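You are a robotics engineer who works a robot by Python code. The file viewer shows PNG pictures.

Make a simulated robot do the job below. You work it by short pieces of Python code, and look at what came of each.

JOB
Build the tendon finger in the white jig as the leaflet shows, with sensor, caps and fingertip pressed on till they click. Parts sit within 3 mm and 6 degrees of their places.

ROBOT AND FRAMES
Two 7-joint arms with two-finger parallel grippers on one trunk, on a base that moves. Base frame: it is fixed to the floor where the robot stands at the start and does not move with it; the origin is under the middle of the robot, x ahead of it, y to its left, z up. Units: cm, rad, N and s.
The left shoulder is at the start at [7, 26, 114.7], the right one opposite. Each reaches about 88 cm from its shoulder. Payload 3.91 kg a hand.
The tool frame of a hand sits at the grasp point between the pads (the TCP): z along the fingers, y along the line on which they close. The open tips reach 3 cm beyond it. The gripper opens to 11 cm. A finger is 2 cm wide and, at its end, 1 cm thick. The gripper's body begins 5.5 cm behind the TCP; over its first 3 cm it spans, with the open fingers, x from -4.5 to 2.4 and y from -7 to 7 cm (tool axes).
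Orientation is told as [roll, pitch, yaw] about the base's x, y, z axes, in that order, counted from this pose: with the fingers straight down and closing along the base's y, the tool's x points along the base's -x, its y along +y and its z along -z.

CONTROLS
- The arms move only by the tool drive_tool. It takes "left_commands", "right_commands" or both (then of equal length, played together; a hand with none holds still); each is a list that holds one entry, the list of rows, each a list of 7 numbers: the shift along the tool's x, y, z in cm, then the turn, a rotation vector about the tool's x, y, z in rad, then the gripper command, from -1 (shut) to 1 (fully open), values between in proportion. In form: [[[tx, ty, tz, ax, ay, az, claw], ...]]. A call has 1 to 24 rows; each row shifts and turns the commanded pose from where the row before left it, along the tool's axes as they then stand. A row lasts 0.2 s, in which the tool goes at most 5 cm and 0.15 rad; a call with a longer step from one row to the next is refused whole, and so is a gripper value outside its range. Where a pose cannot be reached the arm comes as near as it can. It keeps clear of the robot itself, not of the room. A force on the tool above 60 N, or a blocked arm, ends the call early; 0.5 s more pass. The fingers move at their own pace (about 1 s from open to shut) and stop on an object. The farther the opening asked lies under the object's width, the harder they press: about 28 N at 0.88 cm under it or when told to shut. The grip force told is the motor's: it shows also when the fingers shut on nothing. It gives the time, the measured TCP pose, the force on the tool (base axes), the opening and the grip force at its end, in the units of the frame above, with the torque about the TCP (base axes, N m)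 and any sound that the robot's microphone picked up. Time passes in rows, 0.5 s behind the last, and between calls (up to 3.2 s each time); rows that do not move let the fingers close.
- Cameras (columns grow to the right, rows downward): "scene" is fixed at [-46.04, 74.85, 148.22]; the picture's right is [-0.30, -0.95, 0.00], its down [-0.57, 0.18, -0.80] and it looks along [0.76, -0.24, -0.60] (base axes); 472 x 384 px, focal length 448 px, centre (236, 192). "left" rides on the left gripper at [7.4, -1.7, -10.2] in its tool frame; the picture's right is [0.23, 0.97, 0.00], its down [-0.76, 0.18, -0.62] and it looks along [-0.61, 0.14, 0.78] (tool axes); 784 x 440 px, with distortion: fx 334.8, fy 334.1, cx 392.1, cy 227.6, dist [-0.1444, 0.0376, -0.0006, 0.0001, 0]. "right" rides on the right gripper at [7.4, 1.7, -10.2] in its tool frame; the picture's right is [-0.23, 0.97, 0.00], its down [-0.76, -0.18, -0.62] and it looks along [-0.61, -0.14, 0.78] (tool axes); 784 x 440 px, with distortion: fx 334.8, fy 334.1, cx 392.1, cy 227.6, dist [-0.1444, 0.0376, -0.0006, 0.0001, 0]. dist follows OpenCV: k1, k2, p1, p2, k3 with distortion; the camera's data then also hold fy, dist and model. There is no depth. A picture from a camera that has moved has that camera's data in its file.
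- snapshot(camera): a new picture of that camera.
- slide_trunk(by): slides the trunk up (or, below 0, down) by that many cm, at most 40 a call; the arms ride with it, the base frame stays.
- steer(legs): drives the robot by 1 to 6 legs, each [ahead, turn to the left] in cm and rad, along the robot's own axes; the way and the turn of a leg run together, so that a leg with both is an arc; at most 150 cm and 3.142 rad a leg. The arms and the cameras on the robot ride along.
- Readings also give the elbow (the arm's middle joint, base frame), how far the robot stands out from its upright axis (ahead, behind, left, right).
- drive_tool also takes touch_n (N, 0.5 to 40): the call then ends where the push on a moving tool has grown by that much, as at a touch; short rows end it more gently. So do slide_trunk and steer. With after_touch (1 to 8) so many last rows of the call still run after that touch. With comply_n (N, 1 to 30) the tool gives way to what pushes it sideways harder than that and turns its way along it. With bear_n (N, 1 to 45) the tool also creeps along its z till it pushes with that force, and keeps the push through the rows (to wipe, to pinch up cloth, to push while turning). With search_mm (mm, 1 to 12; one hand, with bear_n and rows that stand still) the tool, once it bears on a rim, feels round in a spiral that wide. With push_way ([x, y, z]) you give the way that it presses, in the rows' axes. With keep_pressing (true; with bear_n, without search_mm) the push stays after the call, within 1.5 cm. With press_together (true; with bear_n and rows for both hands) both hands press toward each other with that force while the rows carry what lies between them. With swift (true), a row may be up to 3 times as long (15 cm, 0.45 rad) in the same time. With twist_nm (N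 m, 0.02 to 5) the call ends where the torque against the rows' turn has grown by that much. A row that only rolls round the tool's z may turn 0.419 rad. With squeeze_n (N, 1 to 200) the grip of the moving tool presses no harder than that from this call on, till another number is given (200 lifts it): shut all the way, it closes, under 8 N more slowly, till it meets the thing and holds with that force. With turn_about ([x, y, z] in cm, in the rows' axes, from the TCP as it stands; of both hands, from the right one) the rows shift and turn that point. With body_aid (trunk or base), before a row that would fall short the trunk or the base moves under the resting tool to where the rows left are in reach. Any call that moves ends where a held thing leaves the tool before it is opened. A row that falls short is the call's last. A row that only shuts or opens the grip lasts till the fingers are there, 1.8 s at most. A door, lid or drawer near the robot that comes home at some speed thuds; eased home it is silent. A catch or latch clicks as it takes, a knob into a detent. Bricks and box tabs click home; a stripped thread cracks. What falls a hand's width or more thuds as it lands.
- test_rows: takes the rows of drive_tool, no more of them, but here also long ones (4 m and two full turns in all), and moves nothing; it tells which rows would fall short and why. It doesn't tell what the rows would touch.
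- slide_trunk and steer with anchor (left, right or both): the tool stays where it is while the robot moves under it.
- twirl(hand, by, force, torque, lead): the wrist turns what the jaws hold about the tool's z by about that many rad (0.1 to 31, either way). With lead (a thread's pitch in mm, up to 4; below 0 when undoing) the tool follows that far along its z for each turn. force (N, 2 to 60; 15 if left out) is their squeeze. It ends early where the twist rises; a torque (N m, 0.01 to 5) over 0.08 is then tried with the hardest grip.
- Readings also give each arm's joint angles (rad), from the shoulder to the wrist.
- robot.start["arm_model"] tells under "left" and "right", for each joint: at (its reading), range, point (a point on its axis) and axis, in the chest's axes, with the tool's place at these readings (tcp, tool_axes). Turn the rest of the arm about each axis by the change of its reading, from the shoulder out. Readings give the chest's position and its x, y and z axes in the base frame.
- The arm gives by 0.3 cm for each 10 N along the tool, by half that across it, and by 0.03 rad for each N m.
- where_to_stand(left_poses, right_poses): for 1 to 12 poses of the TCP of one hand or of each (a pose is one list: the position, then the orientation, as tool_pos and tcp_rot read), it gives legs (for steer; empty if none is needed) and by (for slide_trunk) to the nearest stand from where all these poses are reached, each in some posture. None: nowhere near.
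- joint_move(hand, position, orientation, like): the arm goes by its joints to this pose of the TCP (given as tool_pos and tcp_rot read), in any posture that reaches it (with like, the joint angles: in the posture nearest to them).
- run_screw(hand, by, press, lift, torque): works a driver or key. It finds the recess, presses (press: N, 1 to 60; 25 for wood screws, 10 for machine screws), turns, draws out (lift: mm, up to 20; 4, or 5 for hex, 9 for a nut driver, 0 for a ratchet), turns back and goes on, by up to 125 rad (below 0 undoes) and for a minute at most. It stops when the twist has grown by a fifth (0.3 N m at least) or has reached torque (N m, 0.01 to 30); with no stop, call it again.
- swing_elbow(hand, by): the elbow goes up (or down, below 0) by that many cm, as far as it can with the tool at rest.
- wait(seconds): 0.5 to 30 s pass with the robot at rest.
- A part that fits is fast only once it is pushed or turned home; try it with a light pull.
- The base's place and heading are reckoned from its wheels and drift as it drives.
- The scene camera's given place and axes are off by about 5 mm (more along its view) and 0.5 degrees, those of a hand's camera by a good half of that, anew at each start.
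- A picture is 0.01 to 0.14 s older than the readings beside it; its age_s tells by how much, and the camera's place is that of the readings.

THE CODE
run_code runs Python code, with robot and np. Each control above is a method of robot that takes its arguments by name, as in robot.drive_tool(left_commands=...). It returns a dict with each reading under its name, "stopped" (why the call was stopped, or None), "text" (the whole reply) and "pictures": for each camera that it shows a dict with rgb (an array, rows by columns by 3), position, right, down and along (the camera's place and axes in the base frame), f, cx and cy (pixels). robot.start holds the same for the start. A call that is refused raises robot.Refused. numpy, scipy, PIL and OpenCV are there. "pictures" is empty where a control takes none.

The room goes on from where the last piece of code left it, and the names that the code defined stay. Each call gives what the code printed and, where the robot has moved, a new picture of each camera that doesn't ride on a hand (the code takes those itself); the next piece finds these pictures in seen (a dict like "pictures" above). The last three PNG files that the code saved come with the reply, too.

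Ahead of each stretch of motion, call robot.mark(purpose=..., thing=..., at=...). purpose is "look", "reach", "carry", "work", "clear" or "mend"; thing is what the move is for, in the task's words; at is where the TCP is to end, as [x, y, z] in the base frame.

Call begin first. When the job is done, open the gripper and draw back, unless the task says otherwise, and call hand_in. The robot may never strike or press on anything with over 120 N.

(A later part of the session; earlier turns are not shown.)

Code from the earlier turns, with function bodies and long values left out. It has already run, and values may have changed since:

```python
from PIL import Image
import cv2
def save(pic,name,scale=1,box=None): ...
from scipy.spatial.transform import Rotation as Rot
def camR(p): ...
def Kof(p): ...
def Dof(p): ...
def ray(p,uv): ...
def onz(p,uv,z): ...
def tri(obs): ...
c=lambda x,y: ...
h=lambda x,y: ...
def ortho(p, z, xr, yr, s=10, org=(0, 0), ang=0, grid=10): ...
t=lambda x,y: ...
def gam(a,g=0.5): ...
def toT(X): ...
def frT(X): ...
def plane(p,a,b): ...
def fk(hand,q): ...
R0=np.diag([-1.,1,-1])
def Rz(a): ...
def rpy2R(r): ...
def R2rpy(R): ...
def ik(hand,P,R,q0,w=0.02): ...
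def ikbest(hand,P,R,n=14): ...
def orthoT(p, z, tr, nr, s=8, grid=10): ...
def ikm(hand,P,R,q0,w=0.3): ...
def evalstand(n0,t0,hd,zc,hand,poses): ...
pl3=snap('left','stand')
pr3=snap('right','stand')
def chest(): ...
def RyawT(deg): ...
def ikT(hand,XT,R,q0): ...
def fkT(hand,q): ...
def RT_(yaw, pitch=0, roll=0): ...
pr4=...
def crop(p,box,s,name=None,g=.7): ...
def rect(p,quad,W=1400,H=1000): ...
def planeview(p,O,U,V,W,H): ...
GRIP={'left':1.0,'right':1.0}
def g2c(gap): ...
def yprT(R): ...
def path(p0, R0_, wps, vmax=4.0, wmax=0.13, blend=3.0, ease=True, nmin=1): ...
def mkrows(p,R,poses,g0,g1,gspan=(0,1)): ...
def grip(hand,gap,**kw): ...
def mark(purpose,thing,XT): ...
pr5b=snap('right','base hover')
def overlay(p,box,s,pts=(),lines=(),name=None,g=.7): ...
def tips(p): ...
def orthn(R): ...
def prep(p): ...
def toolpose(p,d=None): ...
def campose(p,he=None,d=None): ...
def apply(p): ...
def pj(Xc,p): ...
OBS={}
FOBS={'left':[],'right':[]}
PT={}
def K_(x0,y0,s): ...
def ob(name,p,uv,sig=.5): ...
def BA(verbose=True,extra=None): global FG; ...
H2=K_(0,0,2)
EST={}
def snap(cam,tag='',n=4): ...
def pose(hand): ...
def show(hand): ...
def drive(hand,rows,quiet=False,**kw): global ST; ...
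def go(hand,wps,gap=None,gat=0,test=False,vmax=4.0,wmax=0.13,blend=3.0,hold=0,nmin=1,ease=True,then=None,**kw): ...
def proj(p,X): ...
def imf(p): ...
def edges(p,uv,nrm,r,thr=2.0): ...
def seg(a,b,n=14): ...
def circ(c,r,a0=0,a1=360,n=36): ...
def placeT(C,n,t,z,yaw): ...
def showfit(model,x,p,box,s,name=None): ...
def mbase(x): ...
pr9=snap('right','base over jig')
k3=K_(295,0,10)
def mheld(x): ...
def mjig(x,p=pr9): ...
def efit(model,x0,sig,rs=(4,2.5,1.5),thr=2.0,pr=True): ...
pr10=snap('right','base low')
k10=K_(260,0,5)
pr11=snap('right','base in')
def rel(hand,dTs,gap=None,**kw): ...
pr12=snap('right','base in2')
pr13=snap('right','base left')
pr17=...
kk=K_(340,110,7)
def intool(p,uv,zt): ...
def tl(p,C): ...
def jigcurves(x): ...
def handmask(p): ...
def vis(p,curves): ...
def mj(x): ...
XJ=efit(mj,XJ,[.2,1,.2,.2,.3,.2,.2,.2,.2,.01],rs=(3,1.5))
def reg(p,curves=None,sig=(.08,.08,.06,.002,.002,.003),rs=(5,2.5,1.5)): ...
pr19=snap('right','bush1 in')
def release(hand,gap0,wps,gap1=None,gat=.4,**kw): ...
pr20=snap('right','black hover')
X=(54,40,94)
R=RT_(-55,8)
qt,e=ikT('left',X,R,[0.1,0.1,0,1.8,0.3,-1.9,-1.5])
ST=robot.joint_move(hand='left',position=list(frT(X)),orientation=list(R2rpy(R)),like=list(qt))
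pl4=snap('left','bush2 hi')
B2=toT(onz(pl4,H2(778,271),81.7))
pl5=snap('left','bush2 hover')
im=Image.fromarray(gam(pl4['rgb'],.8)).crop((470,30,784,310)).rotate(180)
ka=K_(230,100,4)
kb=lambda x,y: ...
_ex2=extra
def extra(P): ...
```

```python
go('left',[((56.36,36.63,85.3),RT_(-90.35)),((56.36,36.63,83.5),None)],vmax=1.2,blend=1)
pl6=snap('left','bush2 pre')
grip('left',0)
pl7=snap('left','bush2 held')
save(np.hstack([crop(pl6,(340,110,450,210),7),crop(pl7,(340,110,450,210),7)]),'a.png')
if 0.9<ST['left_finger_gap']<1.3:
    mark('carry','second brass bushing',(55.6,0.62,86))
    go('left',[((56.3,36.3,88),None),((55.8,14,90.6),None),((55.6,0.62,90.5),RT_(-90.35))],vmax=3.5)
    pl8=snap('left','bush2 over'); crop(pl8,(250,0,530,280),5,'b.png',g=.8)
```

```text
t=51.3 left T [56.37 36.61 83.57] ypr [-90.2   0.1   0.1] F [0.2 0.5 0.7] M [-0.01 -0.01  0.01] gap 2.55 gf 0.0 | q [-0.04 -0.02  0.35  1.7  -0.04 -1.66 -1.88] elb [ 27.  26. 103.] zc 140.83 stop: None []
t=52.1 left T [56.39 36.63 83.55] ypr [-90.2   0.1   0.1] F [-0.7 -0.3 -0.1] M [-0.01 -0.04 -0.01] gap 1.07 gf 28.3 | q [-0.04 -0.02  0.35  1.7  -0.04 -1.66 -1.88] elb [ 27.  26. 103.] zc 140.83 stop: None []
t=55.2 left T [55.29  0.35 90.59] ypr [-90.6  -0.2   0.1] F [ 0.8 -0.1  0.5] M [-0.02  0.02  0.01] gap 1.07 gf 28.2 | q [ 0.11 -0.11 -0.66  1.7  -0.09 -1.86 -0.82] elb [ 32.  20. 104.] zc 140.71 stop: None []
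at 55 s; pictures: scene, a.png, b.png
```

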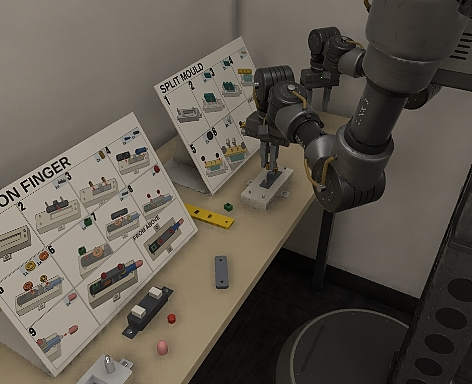

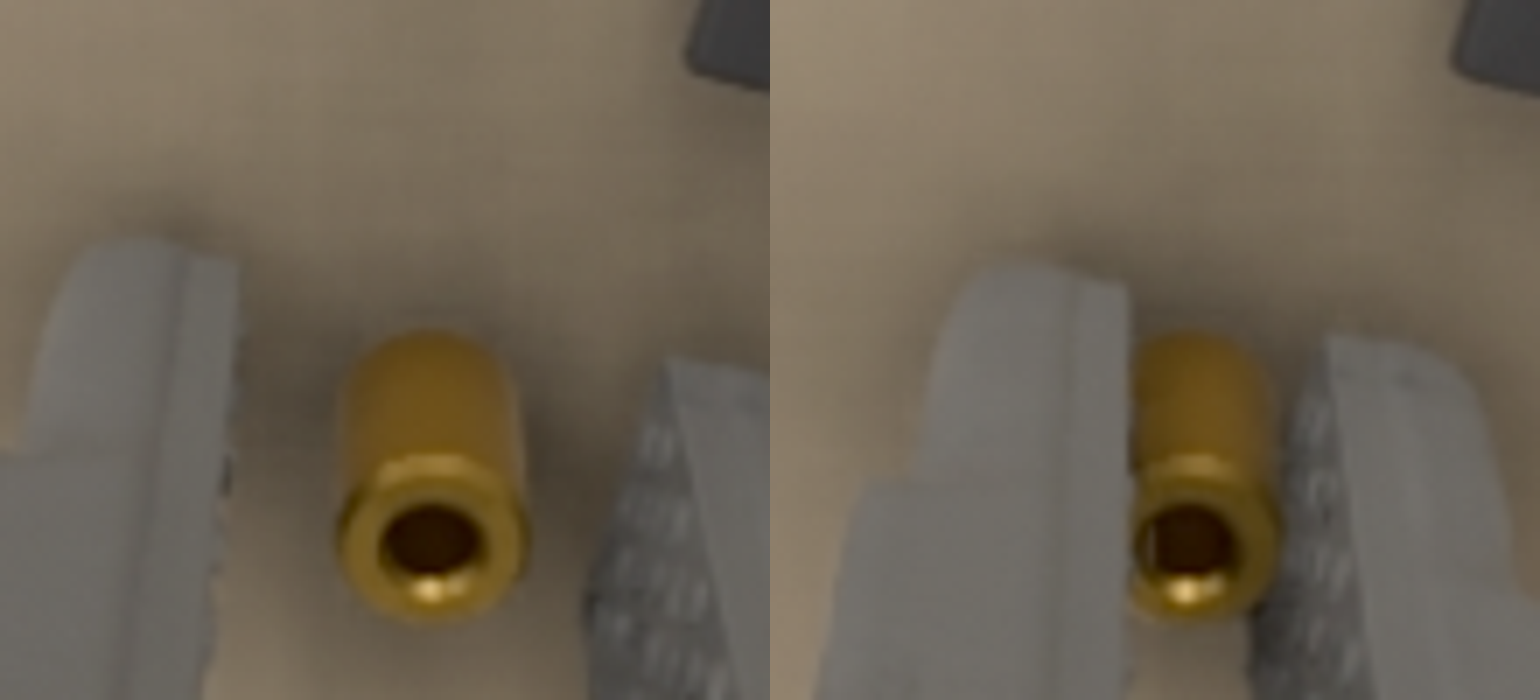

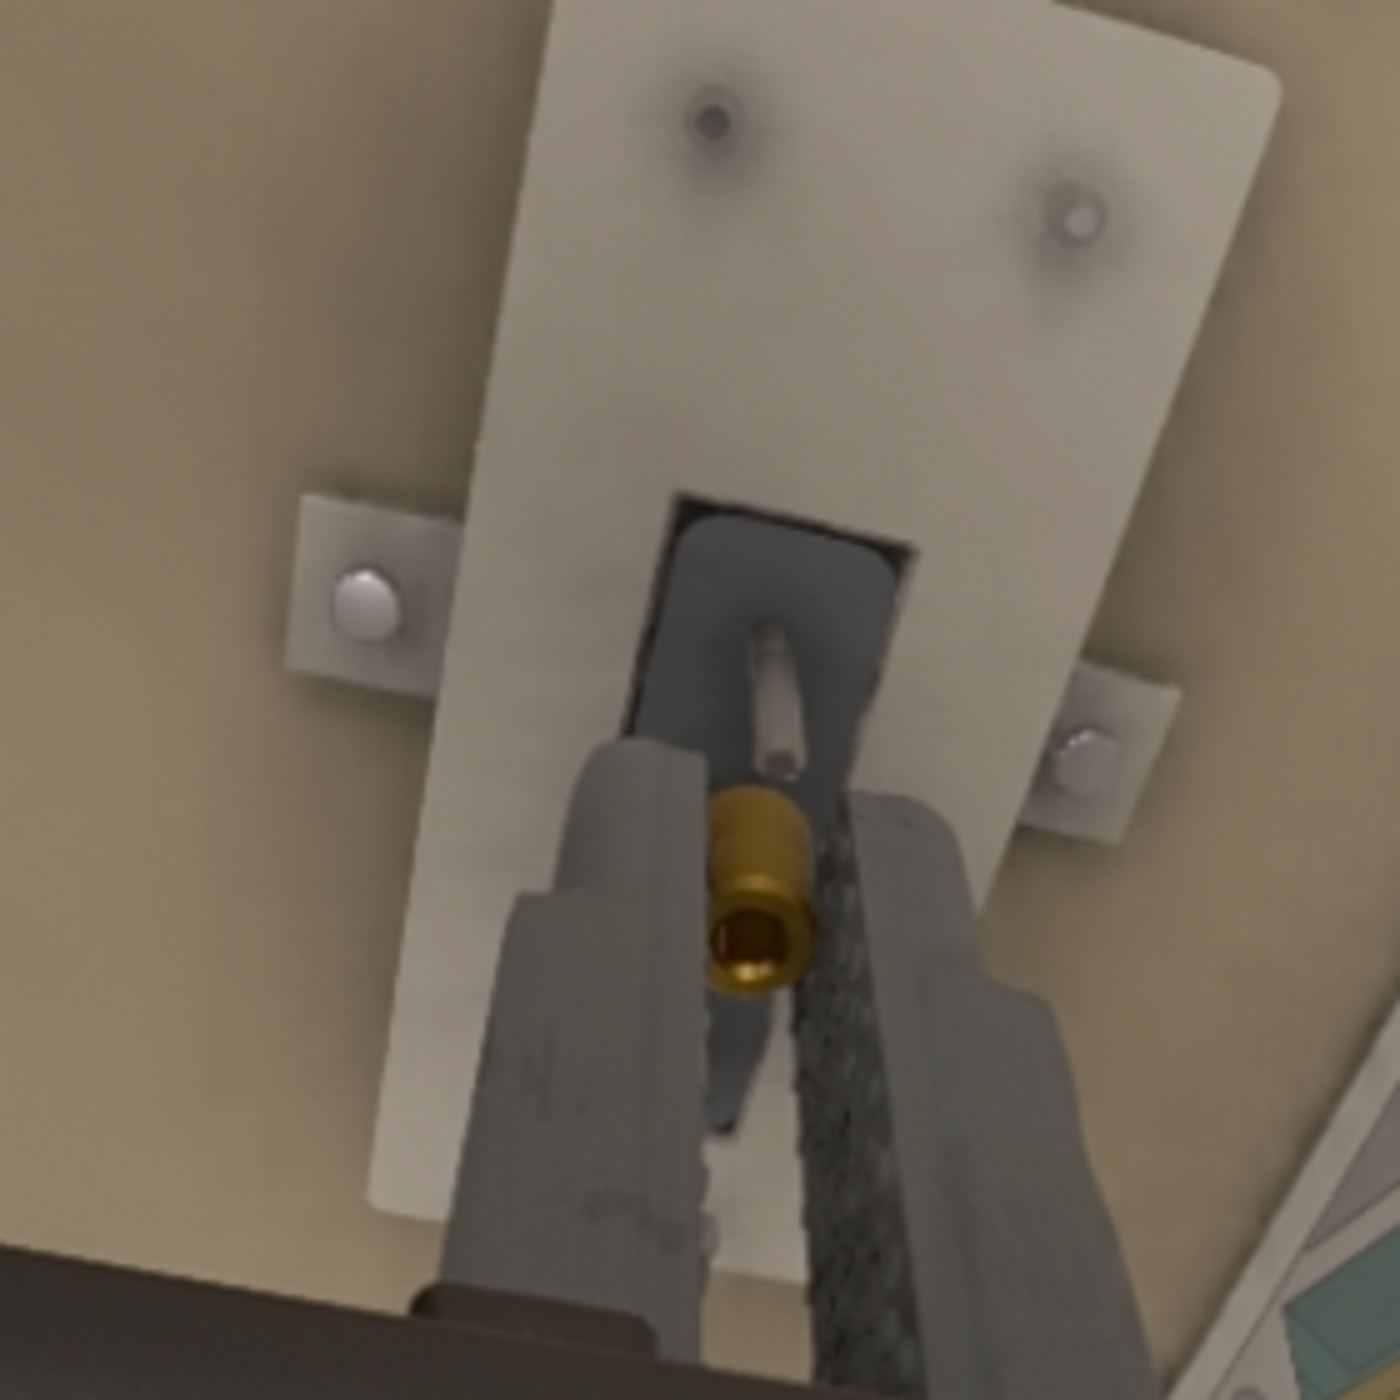

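```python
k8=K_(250,0,5)
for n,a in [('pkA',(673,488)),('pkB',(921,548)),('tabF1',(1181,689)),('tabF2',(1117,846)),('tabN1',(302,492)),('tabN2',(284,668)),('scrN',(367,605)),('scrF',(1087,762)),('P1',(782,765))]: ob(n,pl8,k8(*a))
ob('bush2',pl6,kk(432,541)); ob('rt1',pl6,kk(681,70))
ob('g1',pl8,k8(713,120));ob('g2',pl8,k8(1081,219));ob('g1',pr3,k3(936,72));ob('g2',pr3,k3(984,290))
FOBS['left']+=[(1,-1,1.07,kk(1131-770,286)),(1,1,1.07,kk(1325-770,333))]
BA(False,extra); print({n:toT(PT[n]).round(2) for n in ['P1','P2','pkA','pkB','jC','g1','g2','bush2','tabF1']}, pl8['d'])
zt=pl6['tp'][2]-PT['bush2'][2]; bt=intool(pl8,k8(750,936),zt); zb=zt+1.7; print(bt)
print(toT(pl8['tp']),yprT(pl8['tR']),'bottom',toT(tl(pl8,[bt[0],bt[1],zb])))
JP=[pr9,pr10,pr11,pr12,pr13,pr17,pl8]; XJ[9]=toT(onz(pl8,k8(1160,33),82.3))[1]
VM={p['i']:vis(p,jigcurves(XJ)) for p in JP}
XJ=efit(mj,XJ,[.2,1,.2,.2,.3,.2,.2,.2,.2,.2],rs=(3,1.5))
```

```text
HE R [-0.513 -0.151  0.327] [-0.188 -0.077 -0.125] sd [0.036 0.028 0.067] [0.098 0.095 0.081]
HE L [-0.194 -0.249 -0.091] [ 0.083  0.106 -0.255] sd [0.045 0.04  0.076] FG [0.957 2.981 0.157] cost 74.48919931465947 263
{'P1': array([55.62,  0.62, 85.72]), 'P2': array([55.59, -5.34, 85.7 ]), 'pkA': array([54.19,  2.08, 82.28]), 'pkB': array([57.07,  2.07, 82.28]), 'jC': array([59.16, -9.15, 82.25]), 'g1': array([53.8 ,  5.79, 81.91]), 'g2': array([57.62,  5.82, 82.52]), 'bush2': array([56.39, 36.6 , 81.67]), 'tabF1': array([61.41,  0.41, 80.26])} [-0.027  0.079  0.012  0.002 -0.001  0.001]
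[-0.053 -0.006  1.88 ]
[55.329  0.43  90.602] [-90.587  -0.211   0.199] bottom [55.335  0.391 87.022]
fit [55.612 -0.422 82.279  3.616 -9.186 80.311  5.788  0.466 -1.91   7.669] n 716/720 med 0.12 px
at 55 s; pictures: none, as the robot has not moved
```

```python
def aim(hand,ptool,target,dz,tag):
    # bring the held point to dz above target, then look again
    p=EST[hand]; e=toT(target)+[0,0,dz]-toT(tl(p,ptool))
    rel(hand,[(e[0]*.8,e[1]*.8,e[2]*.45),(e[0]*.2,e[1]*.2,e[2]*.55)])
    p=snap(hand,tag); reg(p); e=toT(target)-toT(tl(p,ptool)); print('left to go',e); return p,e
pl9,e=aim('left',[bt[0],bt[1],zb],PT['P1'],.3,'bush2 low')
if np.hypot(e[0],e[1])<.16:
    rel('left',[(e[0]*.7,e[1]*.7,-.15),(0,0,-.2),(0,0,-.2),(0,0,-.3)]+[(0,0,-.45)]*5+[(0,0,-.2)]*6,touch_n=6)
    pl10=snap('left','bush2 in'); reg(pl10); print(toT(tl(pl10,[bt[0],bt[1],zb])))
crop(EST['left'],(250,0,530,280),5,'a.png',g=.8);
```

```text
t=56.1 left T [55.64  0.64 89.55] ypr [-90.6  -0.1   0.1] F [ 0.  -0.4 -0.3] M [ 0.   -0.01  0.01] gap 1.07 gf 28.5 | q [ 0.1  -0.1  -0.66  1.68 -0.09 -1.82 -0.83] elb [ 32.  20. 104.] zc 140.71 stop: None []
fit [-0.109 -0.013  0.004  0.001  0.    -0.   ] n 121/121 med 0.11 px
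reg bush2 low [55.552  0.71  89.551] [-90.641  -0.177   0.132]
left to go [ 0.062 -0.048 -0.248]
t=59.5 left T [55.74  0.62 85.93] ypr [-90.7  -0.2   0.3] F [0.5 0.4 0.2] M [ 0.02 -0.05  0.01] gap 1.07 gf 28.1 | q [ 0.1  -0.09 -0.66  1.57 -0.1  -1.71 -0.82] elb [ 32.  21. 104.] zc 140.7 stop: stopped in row 14 (left hand): the force on the tool changed by as much as was asked; the commanded pose now lies on the row's line, as far along as the tool got ["stopped in row 14 (left hand): the force on the tool changed by as much as was asked; the commanded pose now lies on the row's line, as far along as the tool got"]
fit [-0.109 -0.03   0.002  0.     0.001  0.001] n 105/105 med 0.09 px
reg bush2 in [55.644  0.67  85.934] [-90.632  -0.22    0.236]
[55.652  0.631 82.354]
at 59 s; pictures: scene, a.png
```

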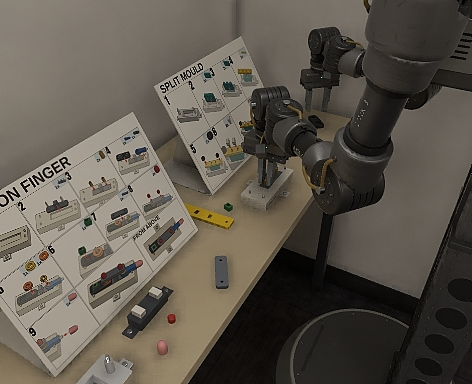

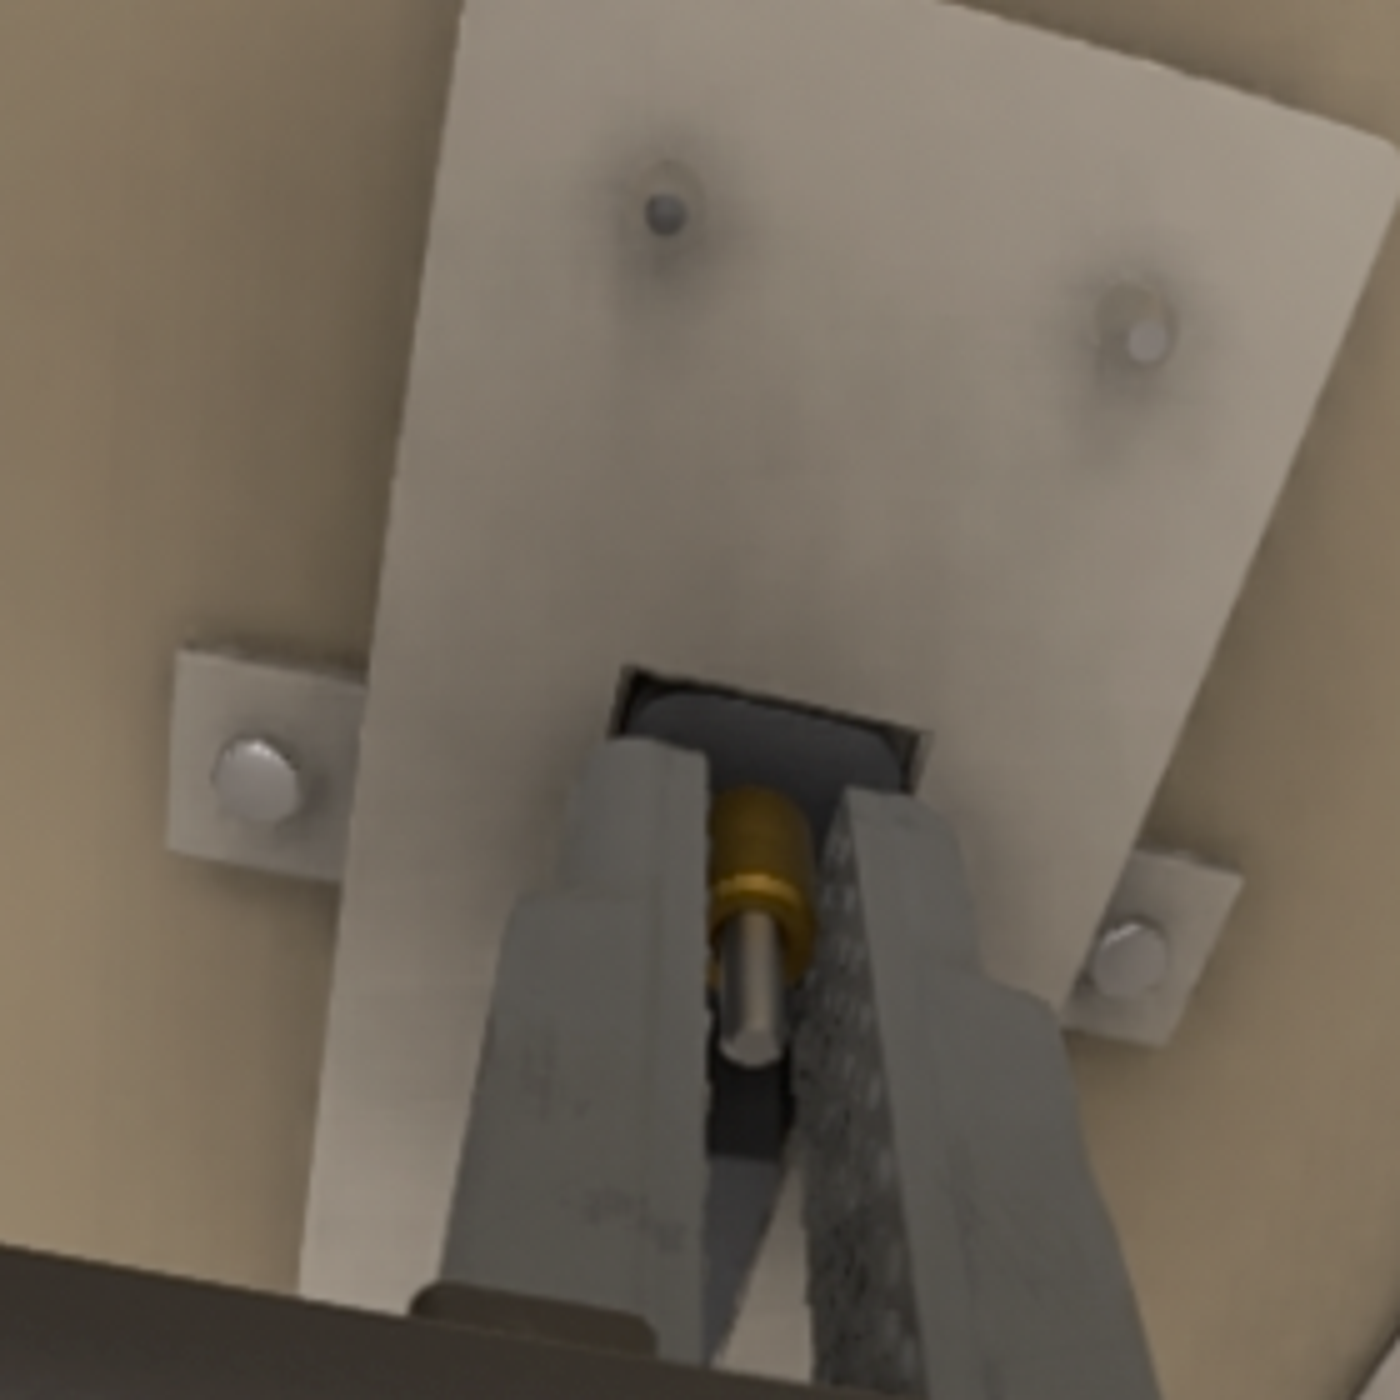

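```python
def blackcurves(z,l1,l2,w,r,s1,s2,sw):
    # origin at the hole, x from socket to hole
    return {'L':seg((-l2+1.1,w,0),(l1-1.1,w,0),20),'R':seg((-l2+1.1,-w,0),(l1-1.1,-w,0),20),'E':seg((l1,-.5,0),(l1,.5,0),6),'N':seg((-l2,-.5,0),(-l2,.5,0),6),'H':circ((0,0,0),r),
            'a':seg((-s1,-sw+.15,0),(-s1,sw-.15,0),8),'b':seg((-s2,-sw+.15,0),(-s2,sw-.15,0),8),'c':seg((-s1-.15,sw,0),(-s2+.15,sw,0),8),'d':seg((-s1-.15,-sw,0),(-s2+.15,-sw,0),8)}
hole=toT(onz(pr20,H2(781.5,357),81.05)); print(hole)
use=[(pr20,'REHabcd'),(pr5b,'REHabcd'),(pr4,'REHabcd')]
def mblack(x):
    Cs=blackcurves(0,*x[4:]); return [(p,placeT(Cs[k],*x[:4])) for p,ks in use for k in ks]
xk=efit(mblack,[hole[0],hole[1],81.05,-47,1.5,6.1,1.5,.68,2.8,4.6,.76],[.3,.3,.2,2,.3,.3,.3,.1,.3,.3,.1],rs=(5,3,1.5),thr=1.0)
showfit(mblack,xk,pr20,(320,55,440,215),8,'a.png');
```

```text
[ 59.061 -42.816  81.05 ]
fit [ 59.08  -42.833  81.031 -46.241   1.459   6.1     1.497   0.612   2.818   4.666   0.752] n 274/282 med 0.18 px
at 59 s; pictures: a.png
```

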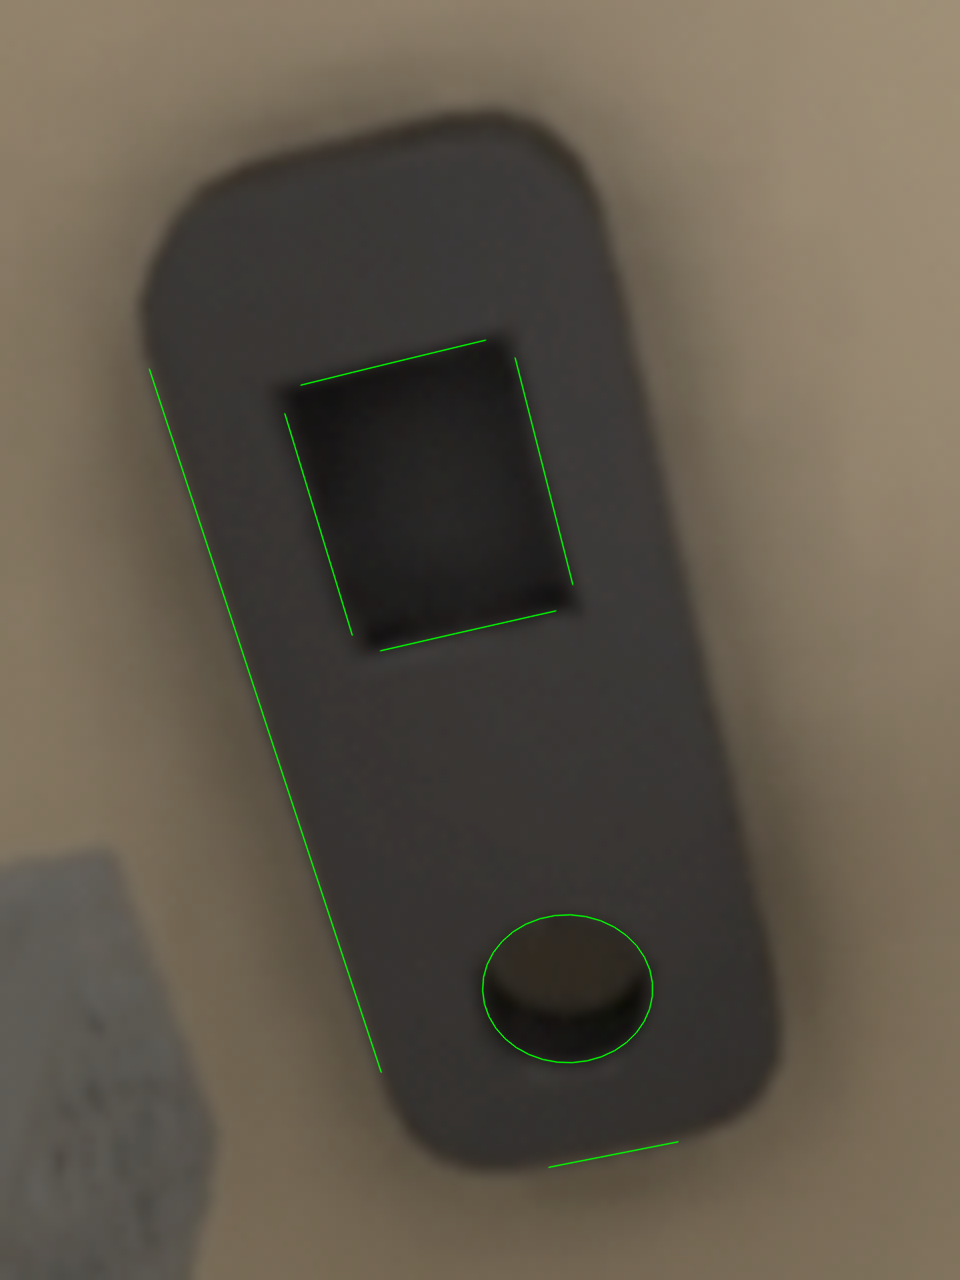

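```python
mark('clear','second brass bushing',(57,23,91))
release('left',2.4,[((55.74,.62,91.2),None),((57,23,91),RT_(-90,30))],gap1=6,vmax=3.5,blend=2.0)
pl11=snap('left','park'); save(gam(pl11['rgb'],.8),'a.png',2)
mark('reach','black link',(57.9,-41.6,83.25))
EST.pop('right',None)
go('right',[((57.9,-41.6,85.5),RT_(-46.25)),((57.9,-41.6,83.3),None)],vmax=1.4,blend=1)
pr21=snap('right','black pre'); crop(pr21,(260,0,540,280),4,'b.png');
```

```text
t=62.7 left T [56.68 20.16 90.85] ypr [-90.   26.3  -0.2] F [1.  0.2 0.4] M [0.01 0.   0.02] gap 6.0 gf 0.1 | q [ 0.01 -0.17  0.09  1.87  0.74 -2.01 -2.35] elb [ 29.  20. 103.] zc 140.65 stop: None ["left hand out of reach, approached as far as the arm can: row 9 (row 9: the arm would meet the robot's body; short by 1.2 cm and 0.035 rad)"]
t=64.1 right T [ 57.88 -41.49  83.48] ypr [-46.3   0.   -0.1] F [ 0.   0.  -0.6] M [ 0.01 -0.01 -0.01] gap 4.58 gf 0.1 | q [ 0.04  0.05  0.33  1.59  0.37 -1.65  0.11] elb [ 30. -29. 103.] zc 140.72 stop: None []
at 64 s; pictures: scene, a.png, b.png
```

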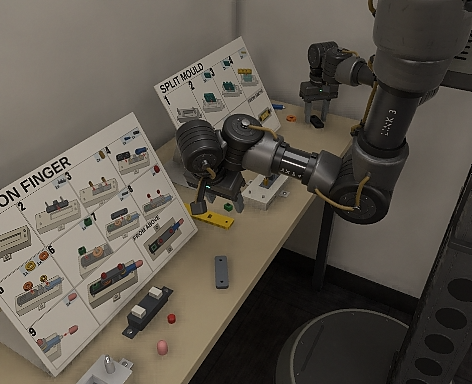

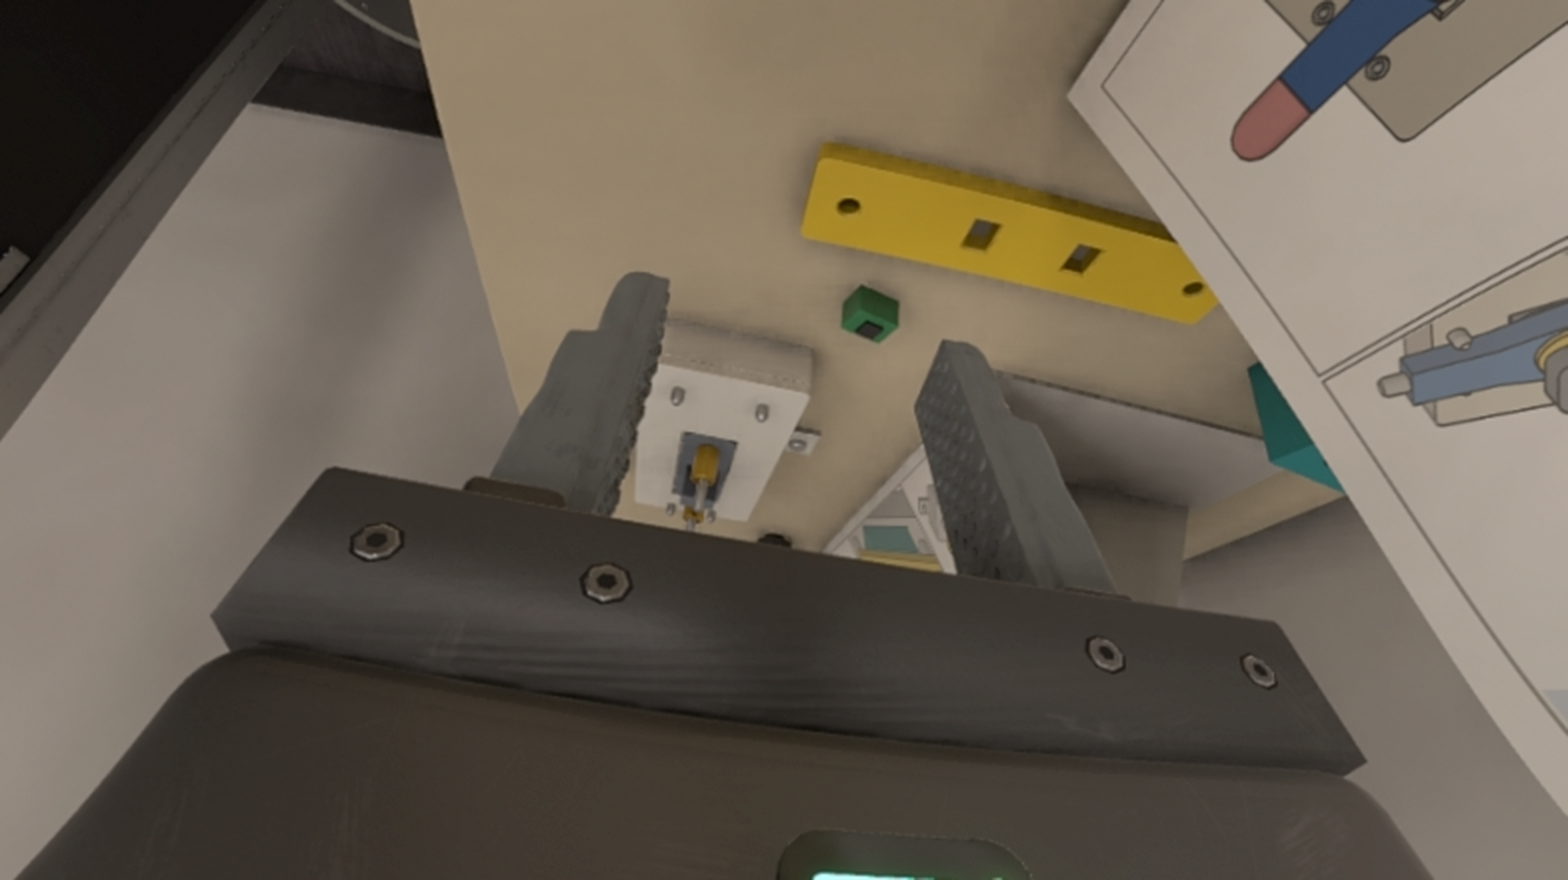

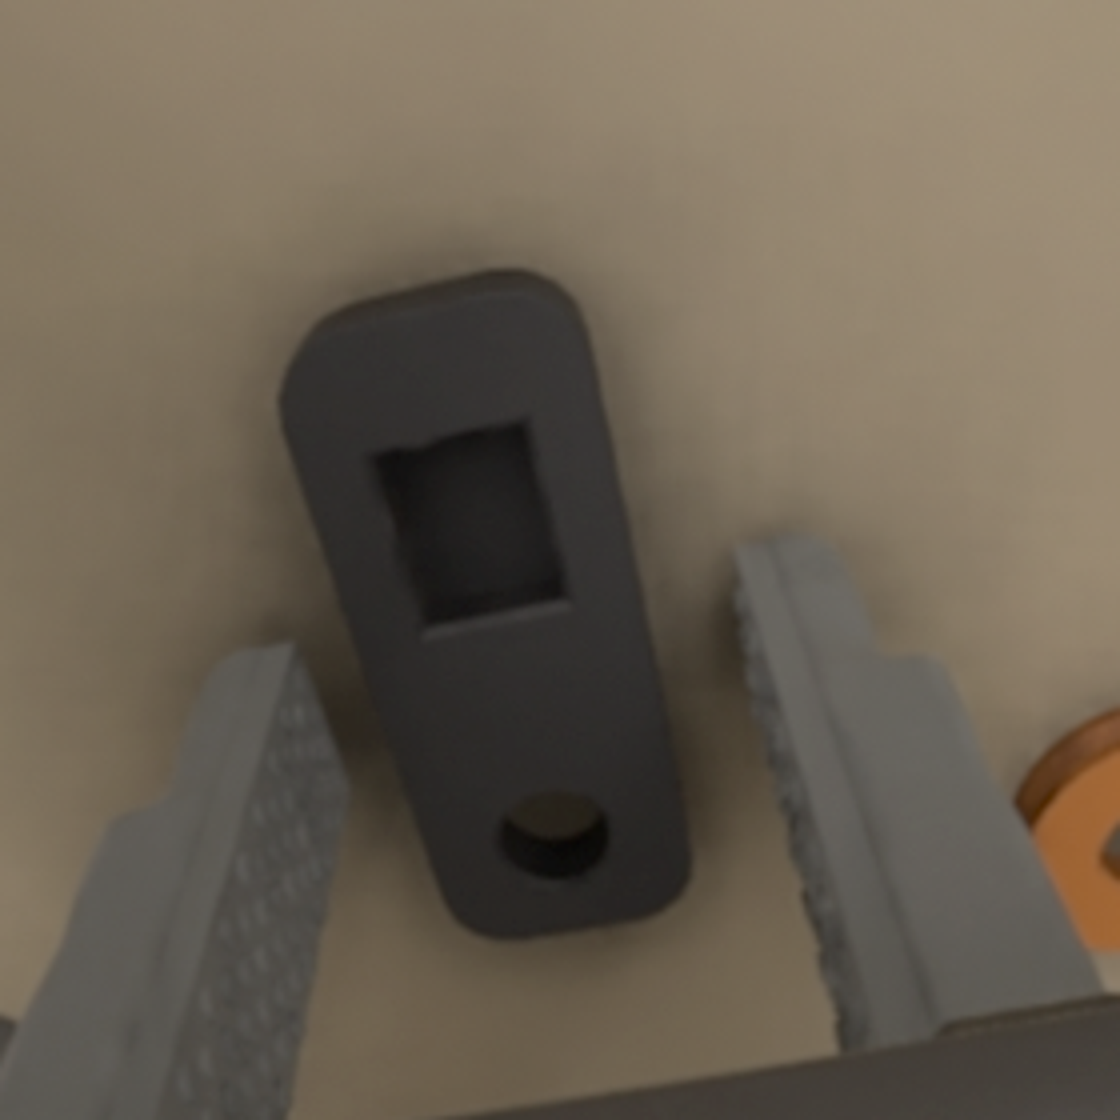

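```python
drive('right',[[0,0,.17,0,0,0,GRIP['right']],[0,0,0,0,0,0,-1]])
pr22=snap('right','black held')
def heldmodel(p,curves):
    # x: px,py,pz (tool), yaw,pitch,roll (deg); part frame: x forward (= -tool x), y = tool y, z up
    def m(x):
        Rp=R0@Rot.from_euler('zyx',x[3:6],degrees=True).as_matrix(); return [(p,tl(p,C@Rp.T+x[:3])) for C in curves]
    return m
Ck=blackcurves(0,*xk[4:]); w=xk[6]
ck=[seg((-5,w,0),(-3.1,w,0)),seg((-5,-w,0),(-3.1,-w,0)),Ck['E'],Ck['H'],Ck['b'],Ck['c'],Ck['d']]
zt=pr22['tp'][2]-xk[2]
xh=efit(heldmodel(pr22,ck),[-1.75,0,zt,0,0,0],[.3,.3,.05,2,.3,.3],thr=1)
wps=[((57.9,-41.0,89),RT_(-52)),((56,-12,90.6),RT_(-88)),((55.63,2.37,90.3),RT_(-90.4))]
go('right',wps,test=True,vmax=3.5)
if 2.6<ST['right_finger_gap']<3.2:
    mark('carry','black link',(55.63,2.37,85.7))
    go('right',wps,vmax=3.5)
    pr23=snap('right','black over'); crop(pr23,(260,0,540,280),5,'a.png')
```

```text
t=65.2 right T [ 57.96 -41.67  83.34] ypr [-46.3  -0.   -0.2] F [0.1 0.1 0.3] M [-0.01 -0.04 -0.01] gap 2.96 gf 27.9 | q [ 0.04  0.04  0.34  1.58  0.36 -1.65  0.1 ] elb [ 30. -29. 103.] zc 140.72 stop: None []
fit [-1.72   0.04   2.219  0.7   -0.237 -0.014] n 93/94 med 0.28 px
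16 every row is in reach
t=68.9 right T [55.58  2.33 90.42] ypr [-90.1  -0.2   0.3] F [ 0.1 -0.3 -0.1] M [-0.    0.01  0.  ] gap 2.96 gf 28.1 | q [ 0.23 -0.09 -0.96  1.61  0.52 -1.84  2.02] elb [ 35. -20. 105.] zc 140.72 stop: None []
at 69 s; pictures: scene, a.png
```

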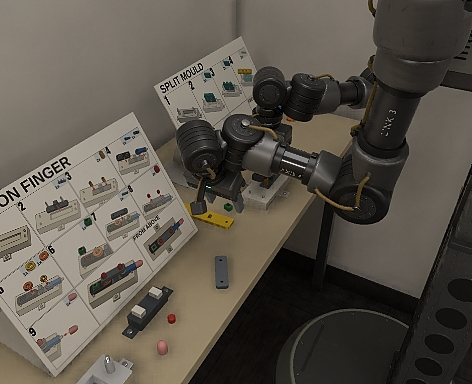

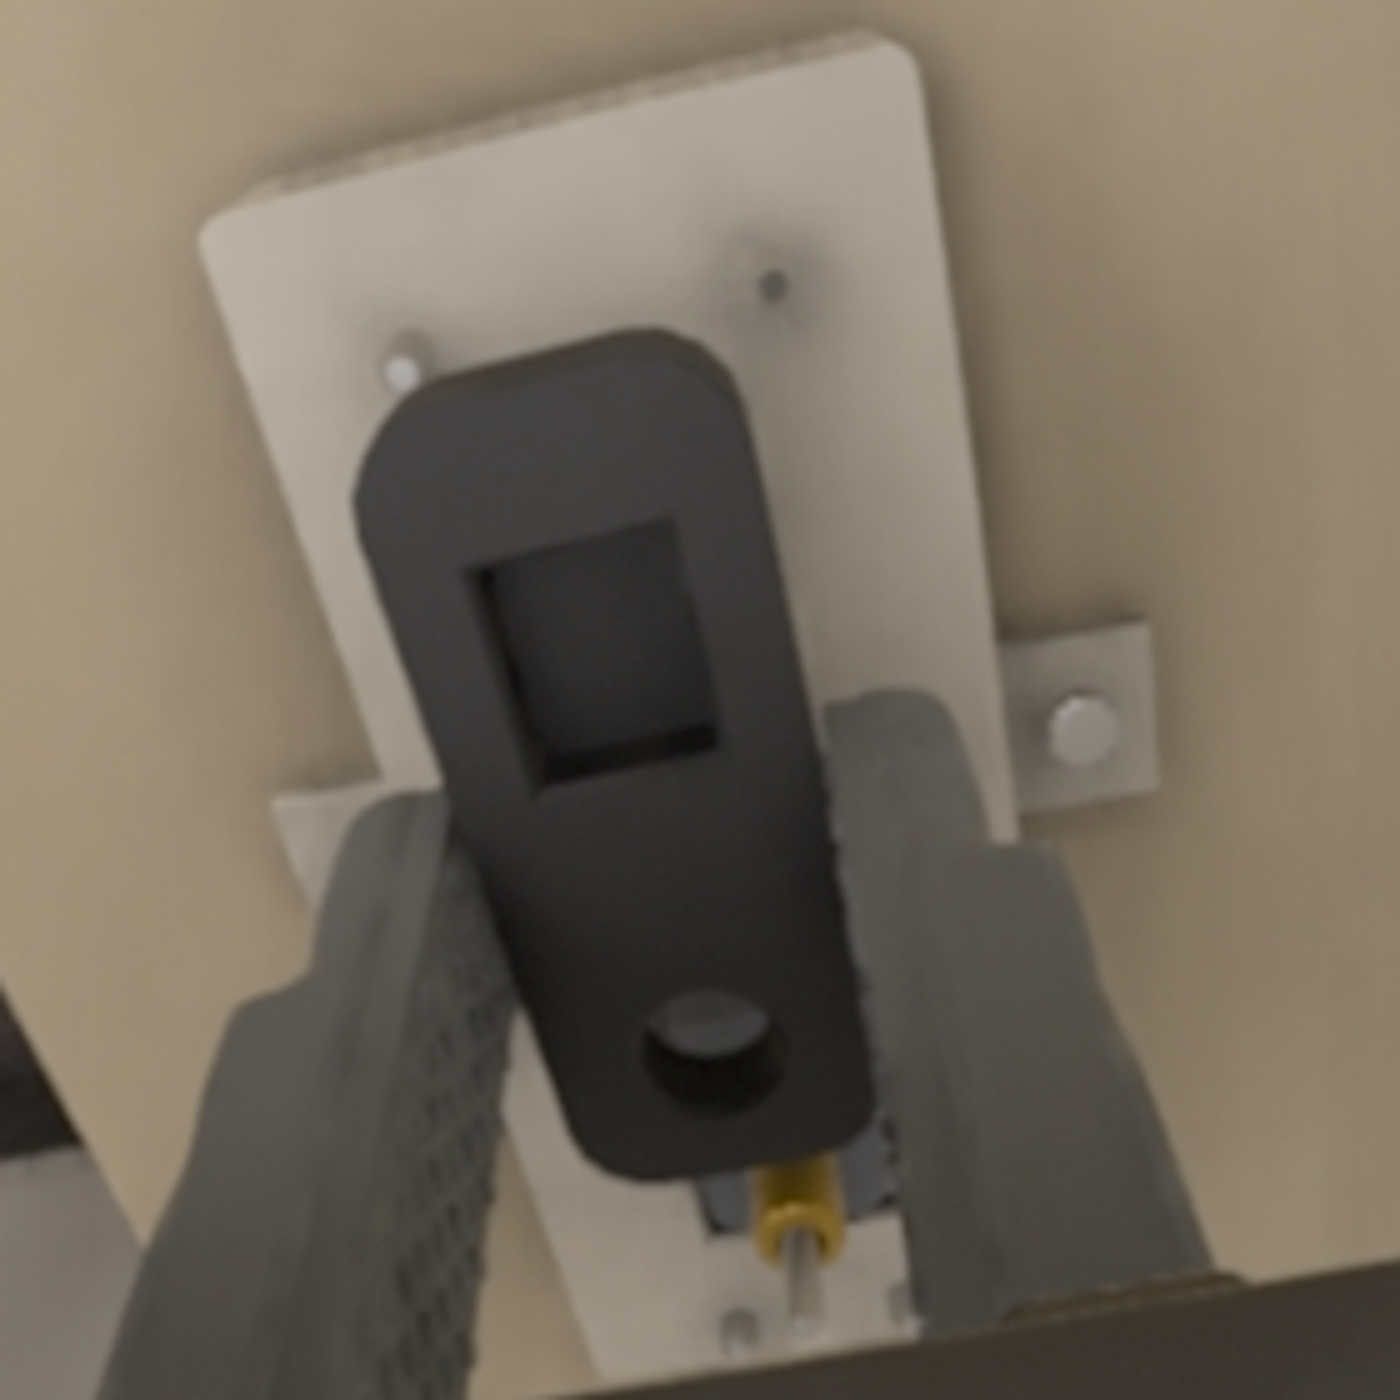

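```python
for n,a in [('g1',(401,372)),('g2',(773,286)),('tabF1',(1150,620)),('tabF2',(1159,789)),('scrF',(1084,729)),('tabN1',(270,800))]: ob(n,pr23,k10(*a))
for n,a in [('g1',(665,214)),('g2',(1147,342)),('pkA',(621,663)),('pkB',(934,729)),('tabN1',(178,648)),('tabN2',(166,850)),('tabF1',(1244,876)),('tabF2',(1166,1046)),('scrN',(257,779)),('scrF',(1132,957)),('P1',(751,1046))]: ob(n,pl10,k8(*a))
for n,a in [('P1',(405,138)),('B1',(415,494)),('B2',(655,437)),('B3',(698,620)),('B4',(471,669)),('scrF',(1101,101)),('tabF2',(1220,220))]: ob(n,pr19,k10(*a))
ob('yh',pl11,H2(849,206));ob('yh2',pl11,H2(1192,288));ob('l1R',pl11,H2(1067,97),.8);ob('scrF',pl11,H2(798,442),.7)
OBS['g1'].pop(pr3['i']);OBS['g2'].pop(pr3['i'])
BA(False,extra); print({n:toT(PT[n]).round(2) for n in ['P1','P2','pkA','pkB','jC','g1','g2','l1R','tabF1']})
JP=[pr9,pr10,pr11,pr12,pr13,pr17,pr19,pl8,pl10]; VM={p['i']:vis(p,jigcurves(XJ)) for p in JP}
XJ=efit(mj,XJ,[.2,1,.2,.2,.3,.2,.2,.2,.2,.2],rs=(3,1.5))
def maskheld(p,pts):
    m=handmask(p); cv2.fillConvexPoly(m,cv2.convexHull(proj(p,tl(p,pts)).astype(np.int32)),1)
boxpts=lambda x0,x1,y,z0,z1:[(x,s*y,z) for x in (x0,x1) for s in (1,-1) for z in (z0,z1)]
ck2=ck+[seg((-.2,-w,0),(.5,-w,0),5)]
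m=heldmodel(pr23,ck2); xh=efit(m,[-1.75,0,zt,0,0,0],[.3,.3,.05,2,.3,.3],thr=1)
hb=[xh[0],xh[1],xh[2]+1.0]
print(toT(pr23['tp']),yprT(pr23['tR']),'hole bottom',toT(tl(pr23,hb)))
showfit(m,xh,pr23,(320,55,450,245),7,'a.png');
```

```text
HE R [-0.521 -0.152  0.327] [-0.166 -0.081 -0.132] sd [0.034 0.026 0.063] [0.093 0.089 0.078]
HE L [-0.176 -0.24  -0.109] [ 0.059  0.051 -0.258] sd [0.041 0.034 0.066] FG [0.957 2.978 0.158] cost 90.37155955960428 315
{'P1': array([55.63,  0.63, 85.73]), 'P2': array([55.6 , -5.33, 85.71]), 'pkA': array([54.2 ,  2.07, 82.28]), 'pkB': array([57.07,  2.07, 82.28]), 'jC': array([59.16, -9.15, 82.25]), 'g1': array([53.79,  5.9 , 83.2 ]), 'g2': array([57.49,  5.85, 83.16]), 'l1R': array([62.53, 21.9 , 80.56]), 'tabF1': array([61.41,  0.41, 80.28])}
fit [55.617 -0.458 82.325  3.606 -9.16  80.344  5.778  0.47  -1.902  7.667] n 909/913 med 0.14 px
fit [-1.725  0.038  2.254  0.744 -0.389  0.071] n 79/99 med 0.20 px
[55.587  2.382 90.384] [-90.005  -0.258   0.322] hole bottom [55.643  0.672 87.123]
at 69 s; pictures: a.png
```

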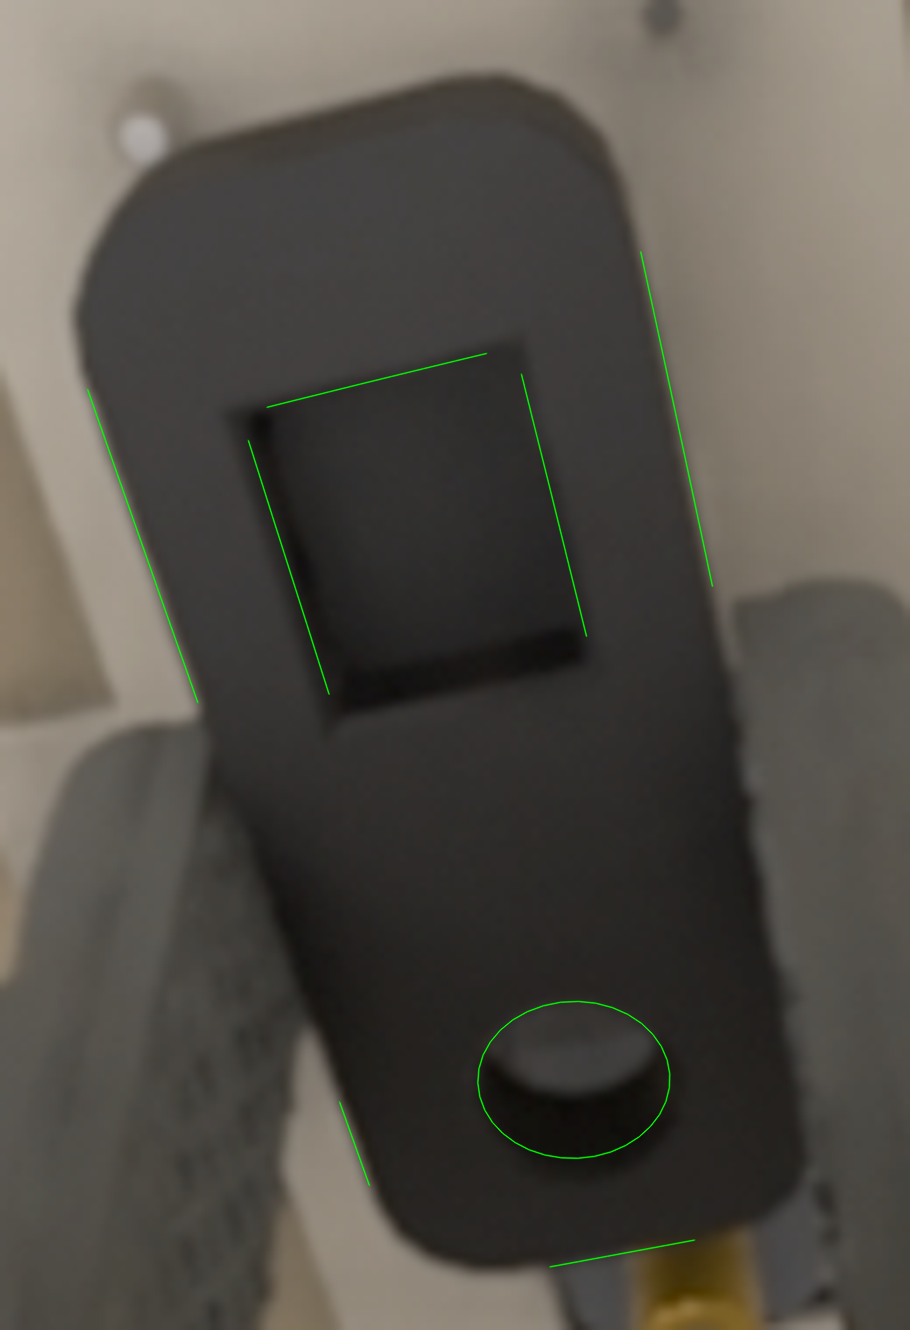

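```python
hb=[-1.75,0.03,3.25]
go('right',[((55.61,2.37,87.72),RT_(-90.6))],vmax=.6,touch_n=6)
pr24=snap('right','black low'); maskheld(pr24,boxpts(-3.4,4.6,1.7,2.2,3.3)); reg(pr24); print(toT(PT['P1'])-toT(tl(pr24,hb)), toT(tl(pr24,[3.5,-.02,3.25])))
overlay(pr24,(320,55,450,245),7,lines=[circ(PT['P1'],.2),tl(pr24,circ((hb[0],hb[1],2.25),.7))],name='a.png');
```

```text
t=70.7 right T [55.61  2.53 87.69] ypr [-91.1   0.   -0.1] F [ 0.4 -0.1 -0.5] M [-0.01 -0.02  0.  ] gap 2.96 gf 28.3 | q [ 0.2  -0.11 -0.92  1.52  0.52 -1.76  2.  ] elb [ 35. -19. 105.] zc 140.72 stop: None []
fit [-0.036 -0.072 -0.014 -0.    -0.     0.   ] n 68/69 med 0.12 px
reg black low [55.538  2.497 87.681] [-91.092   0.026  -0.143]
[ 0.102 -0.116  1.302] [55.577  5.996 84.43 ]
at 71 s; pictures: scene, a.png
```

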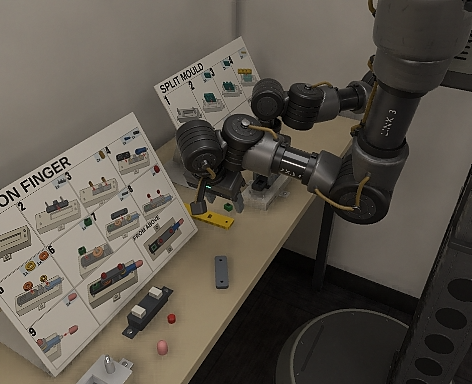

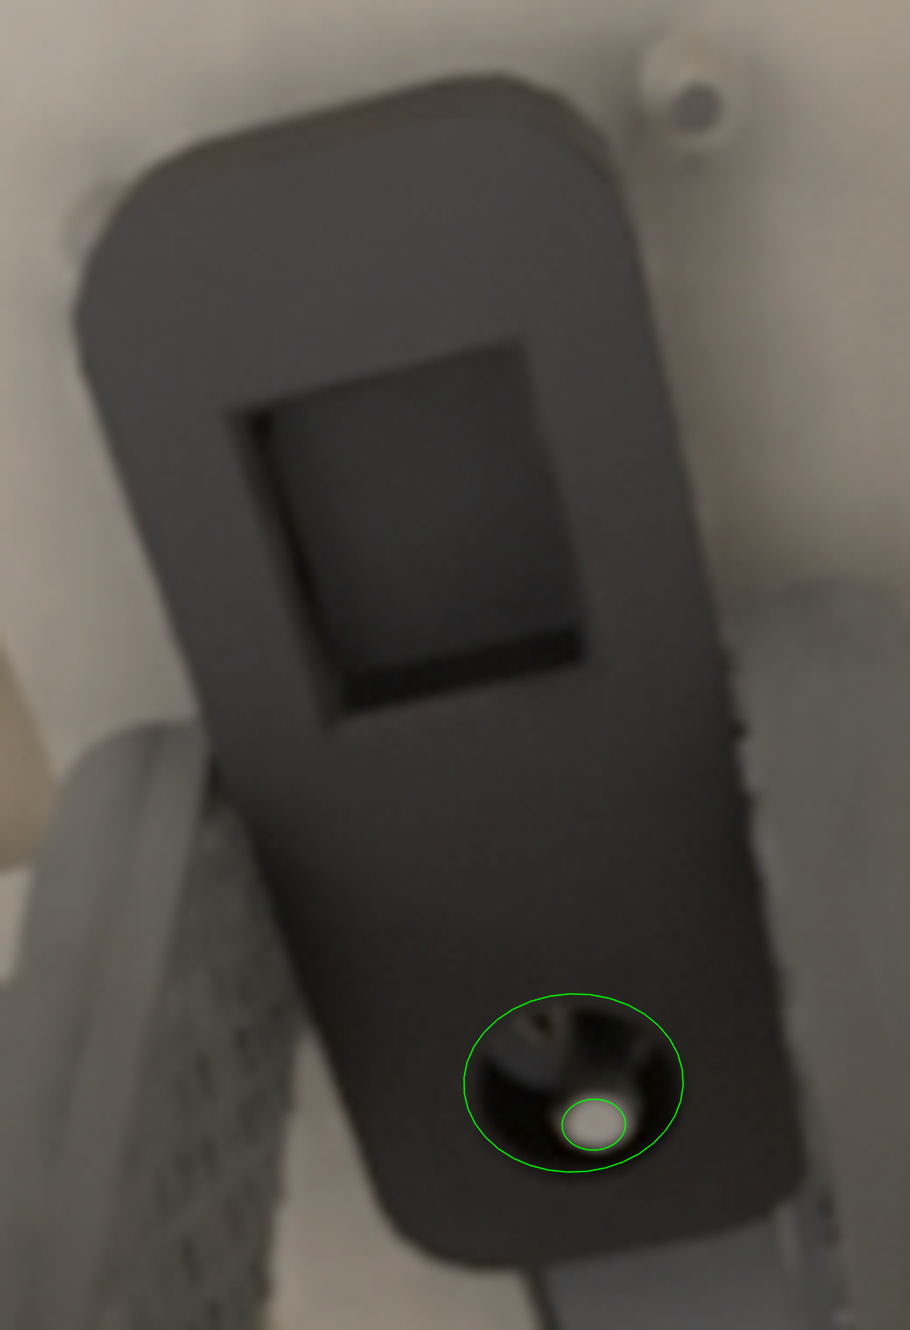

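```python
rel('right',[(.09,-.09,-.08),(0,0,-.15),(0,0,-.2),(0,0,-.2),(0,0,-.3),(0,0,-.3),(0,0,-.3)]+[(0,0,-.2)]*5,touch_n=7)
pr25=snap('right','black in'); maskheld(pr25,boxpts(-3.4,4.6,1.7,2.2,3.3)); reg(pr25); print(toT(tl(pr25,hb)))
crop(pr25,(260,0,540,280),5,'a.png');
```

```text
t=74.2 right T [55.7   2.41 85.65] ypr [-91.1   0.   -0.2] F [ 0.1 -1.2  0.8] M [ 0.02 -0.05  0.  ] gap 2.96 gf 27.9 | q [ 0.15 -0.13 -0.8   1.48  0.2  -1.68  2.19] elb [ 33. -19. 104.] zc 140.76 stop: stopped in row 12 (right hand): the force on the tool changed by as much as was asked; the commanded pose now lies on the row's line, as far along as the tool got ["stopped in row 12 (right hand): the force on the tool changed by as much as was asked; the commanded pose now lies on the row's line, as far along as the tool got"]
fit [ 0.003 -0.01  -0.031 -0.    -0.001 -0.001] n 66/66 med 0.08 px
reg black in [55.691  2.4   85.622] [-91.156   0.036  -0.185]
[55.675  0.648 82.373]
at 74 s; pictures: scene, a.png
```

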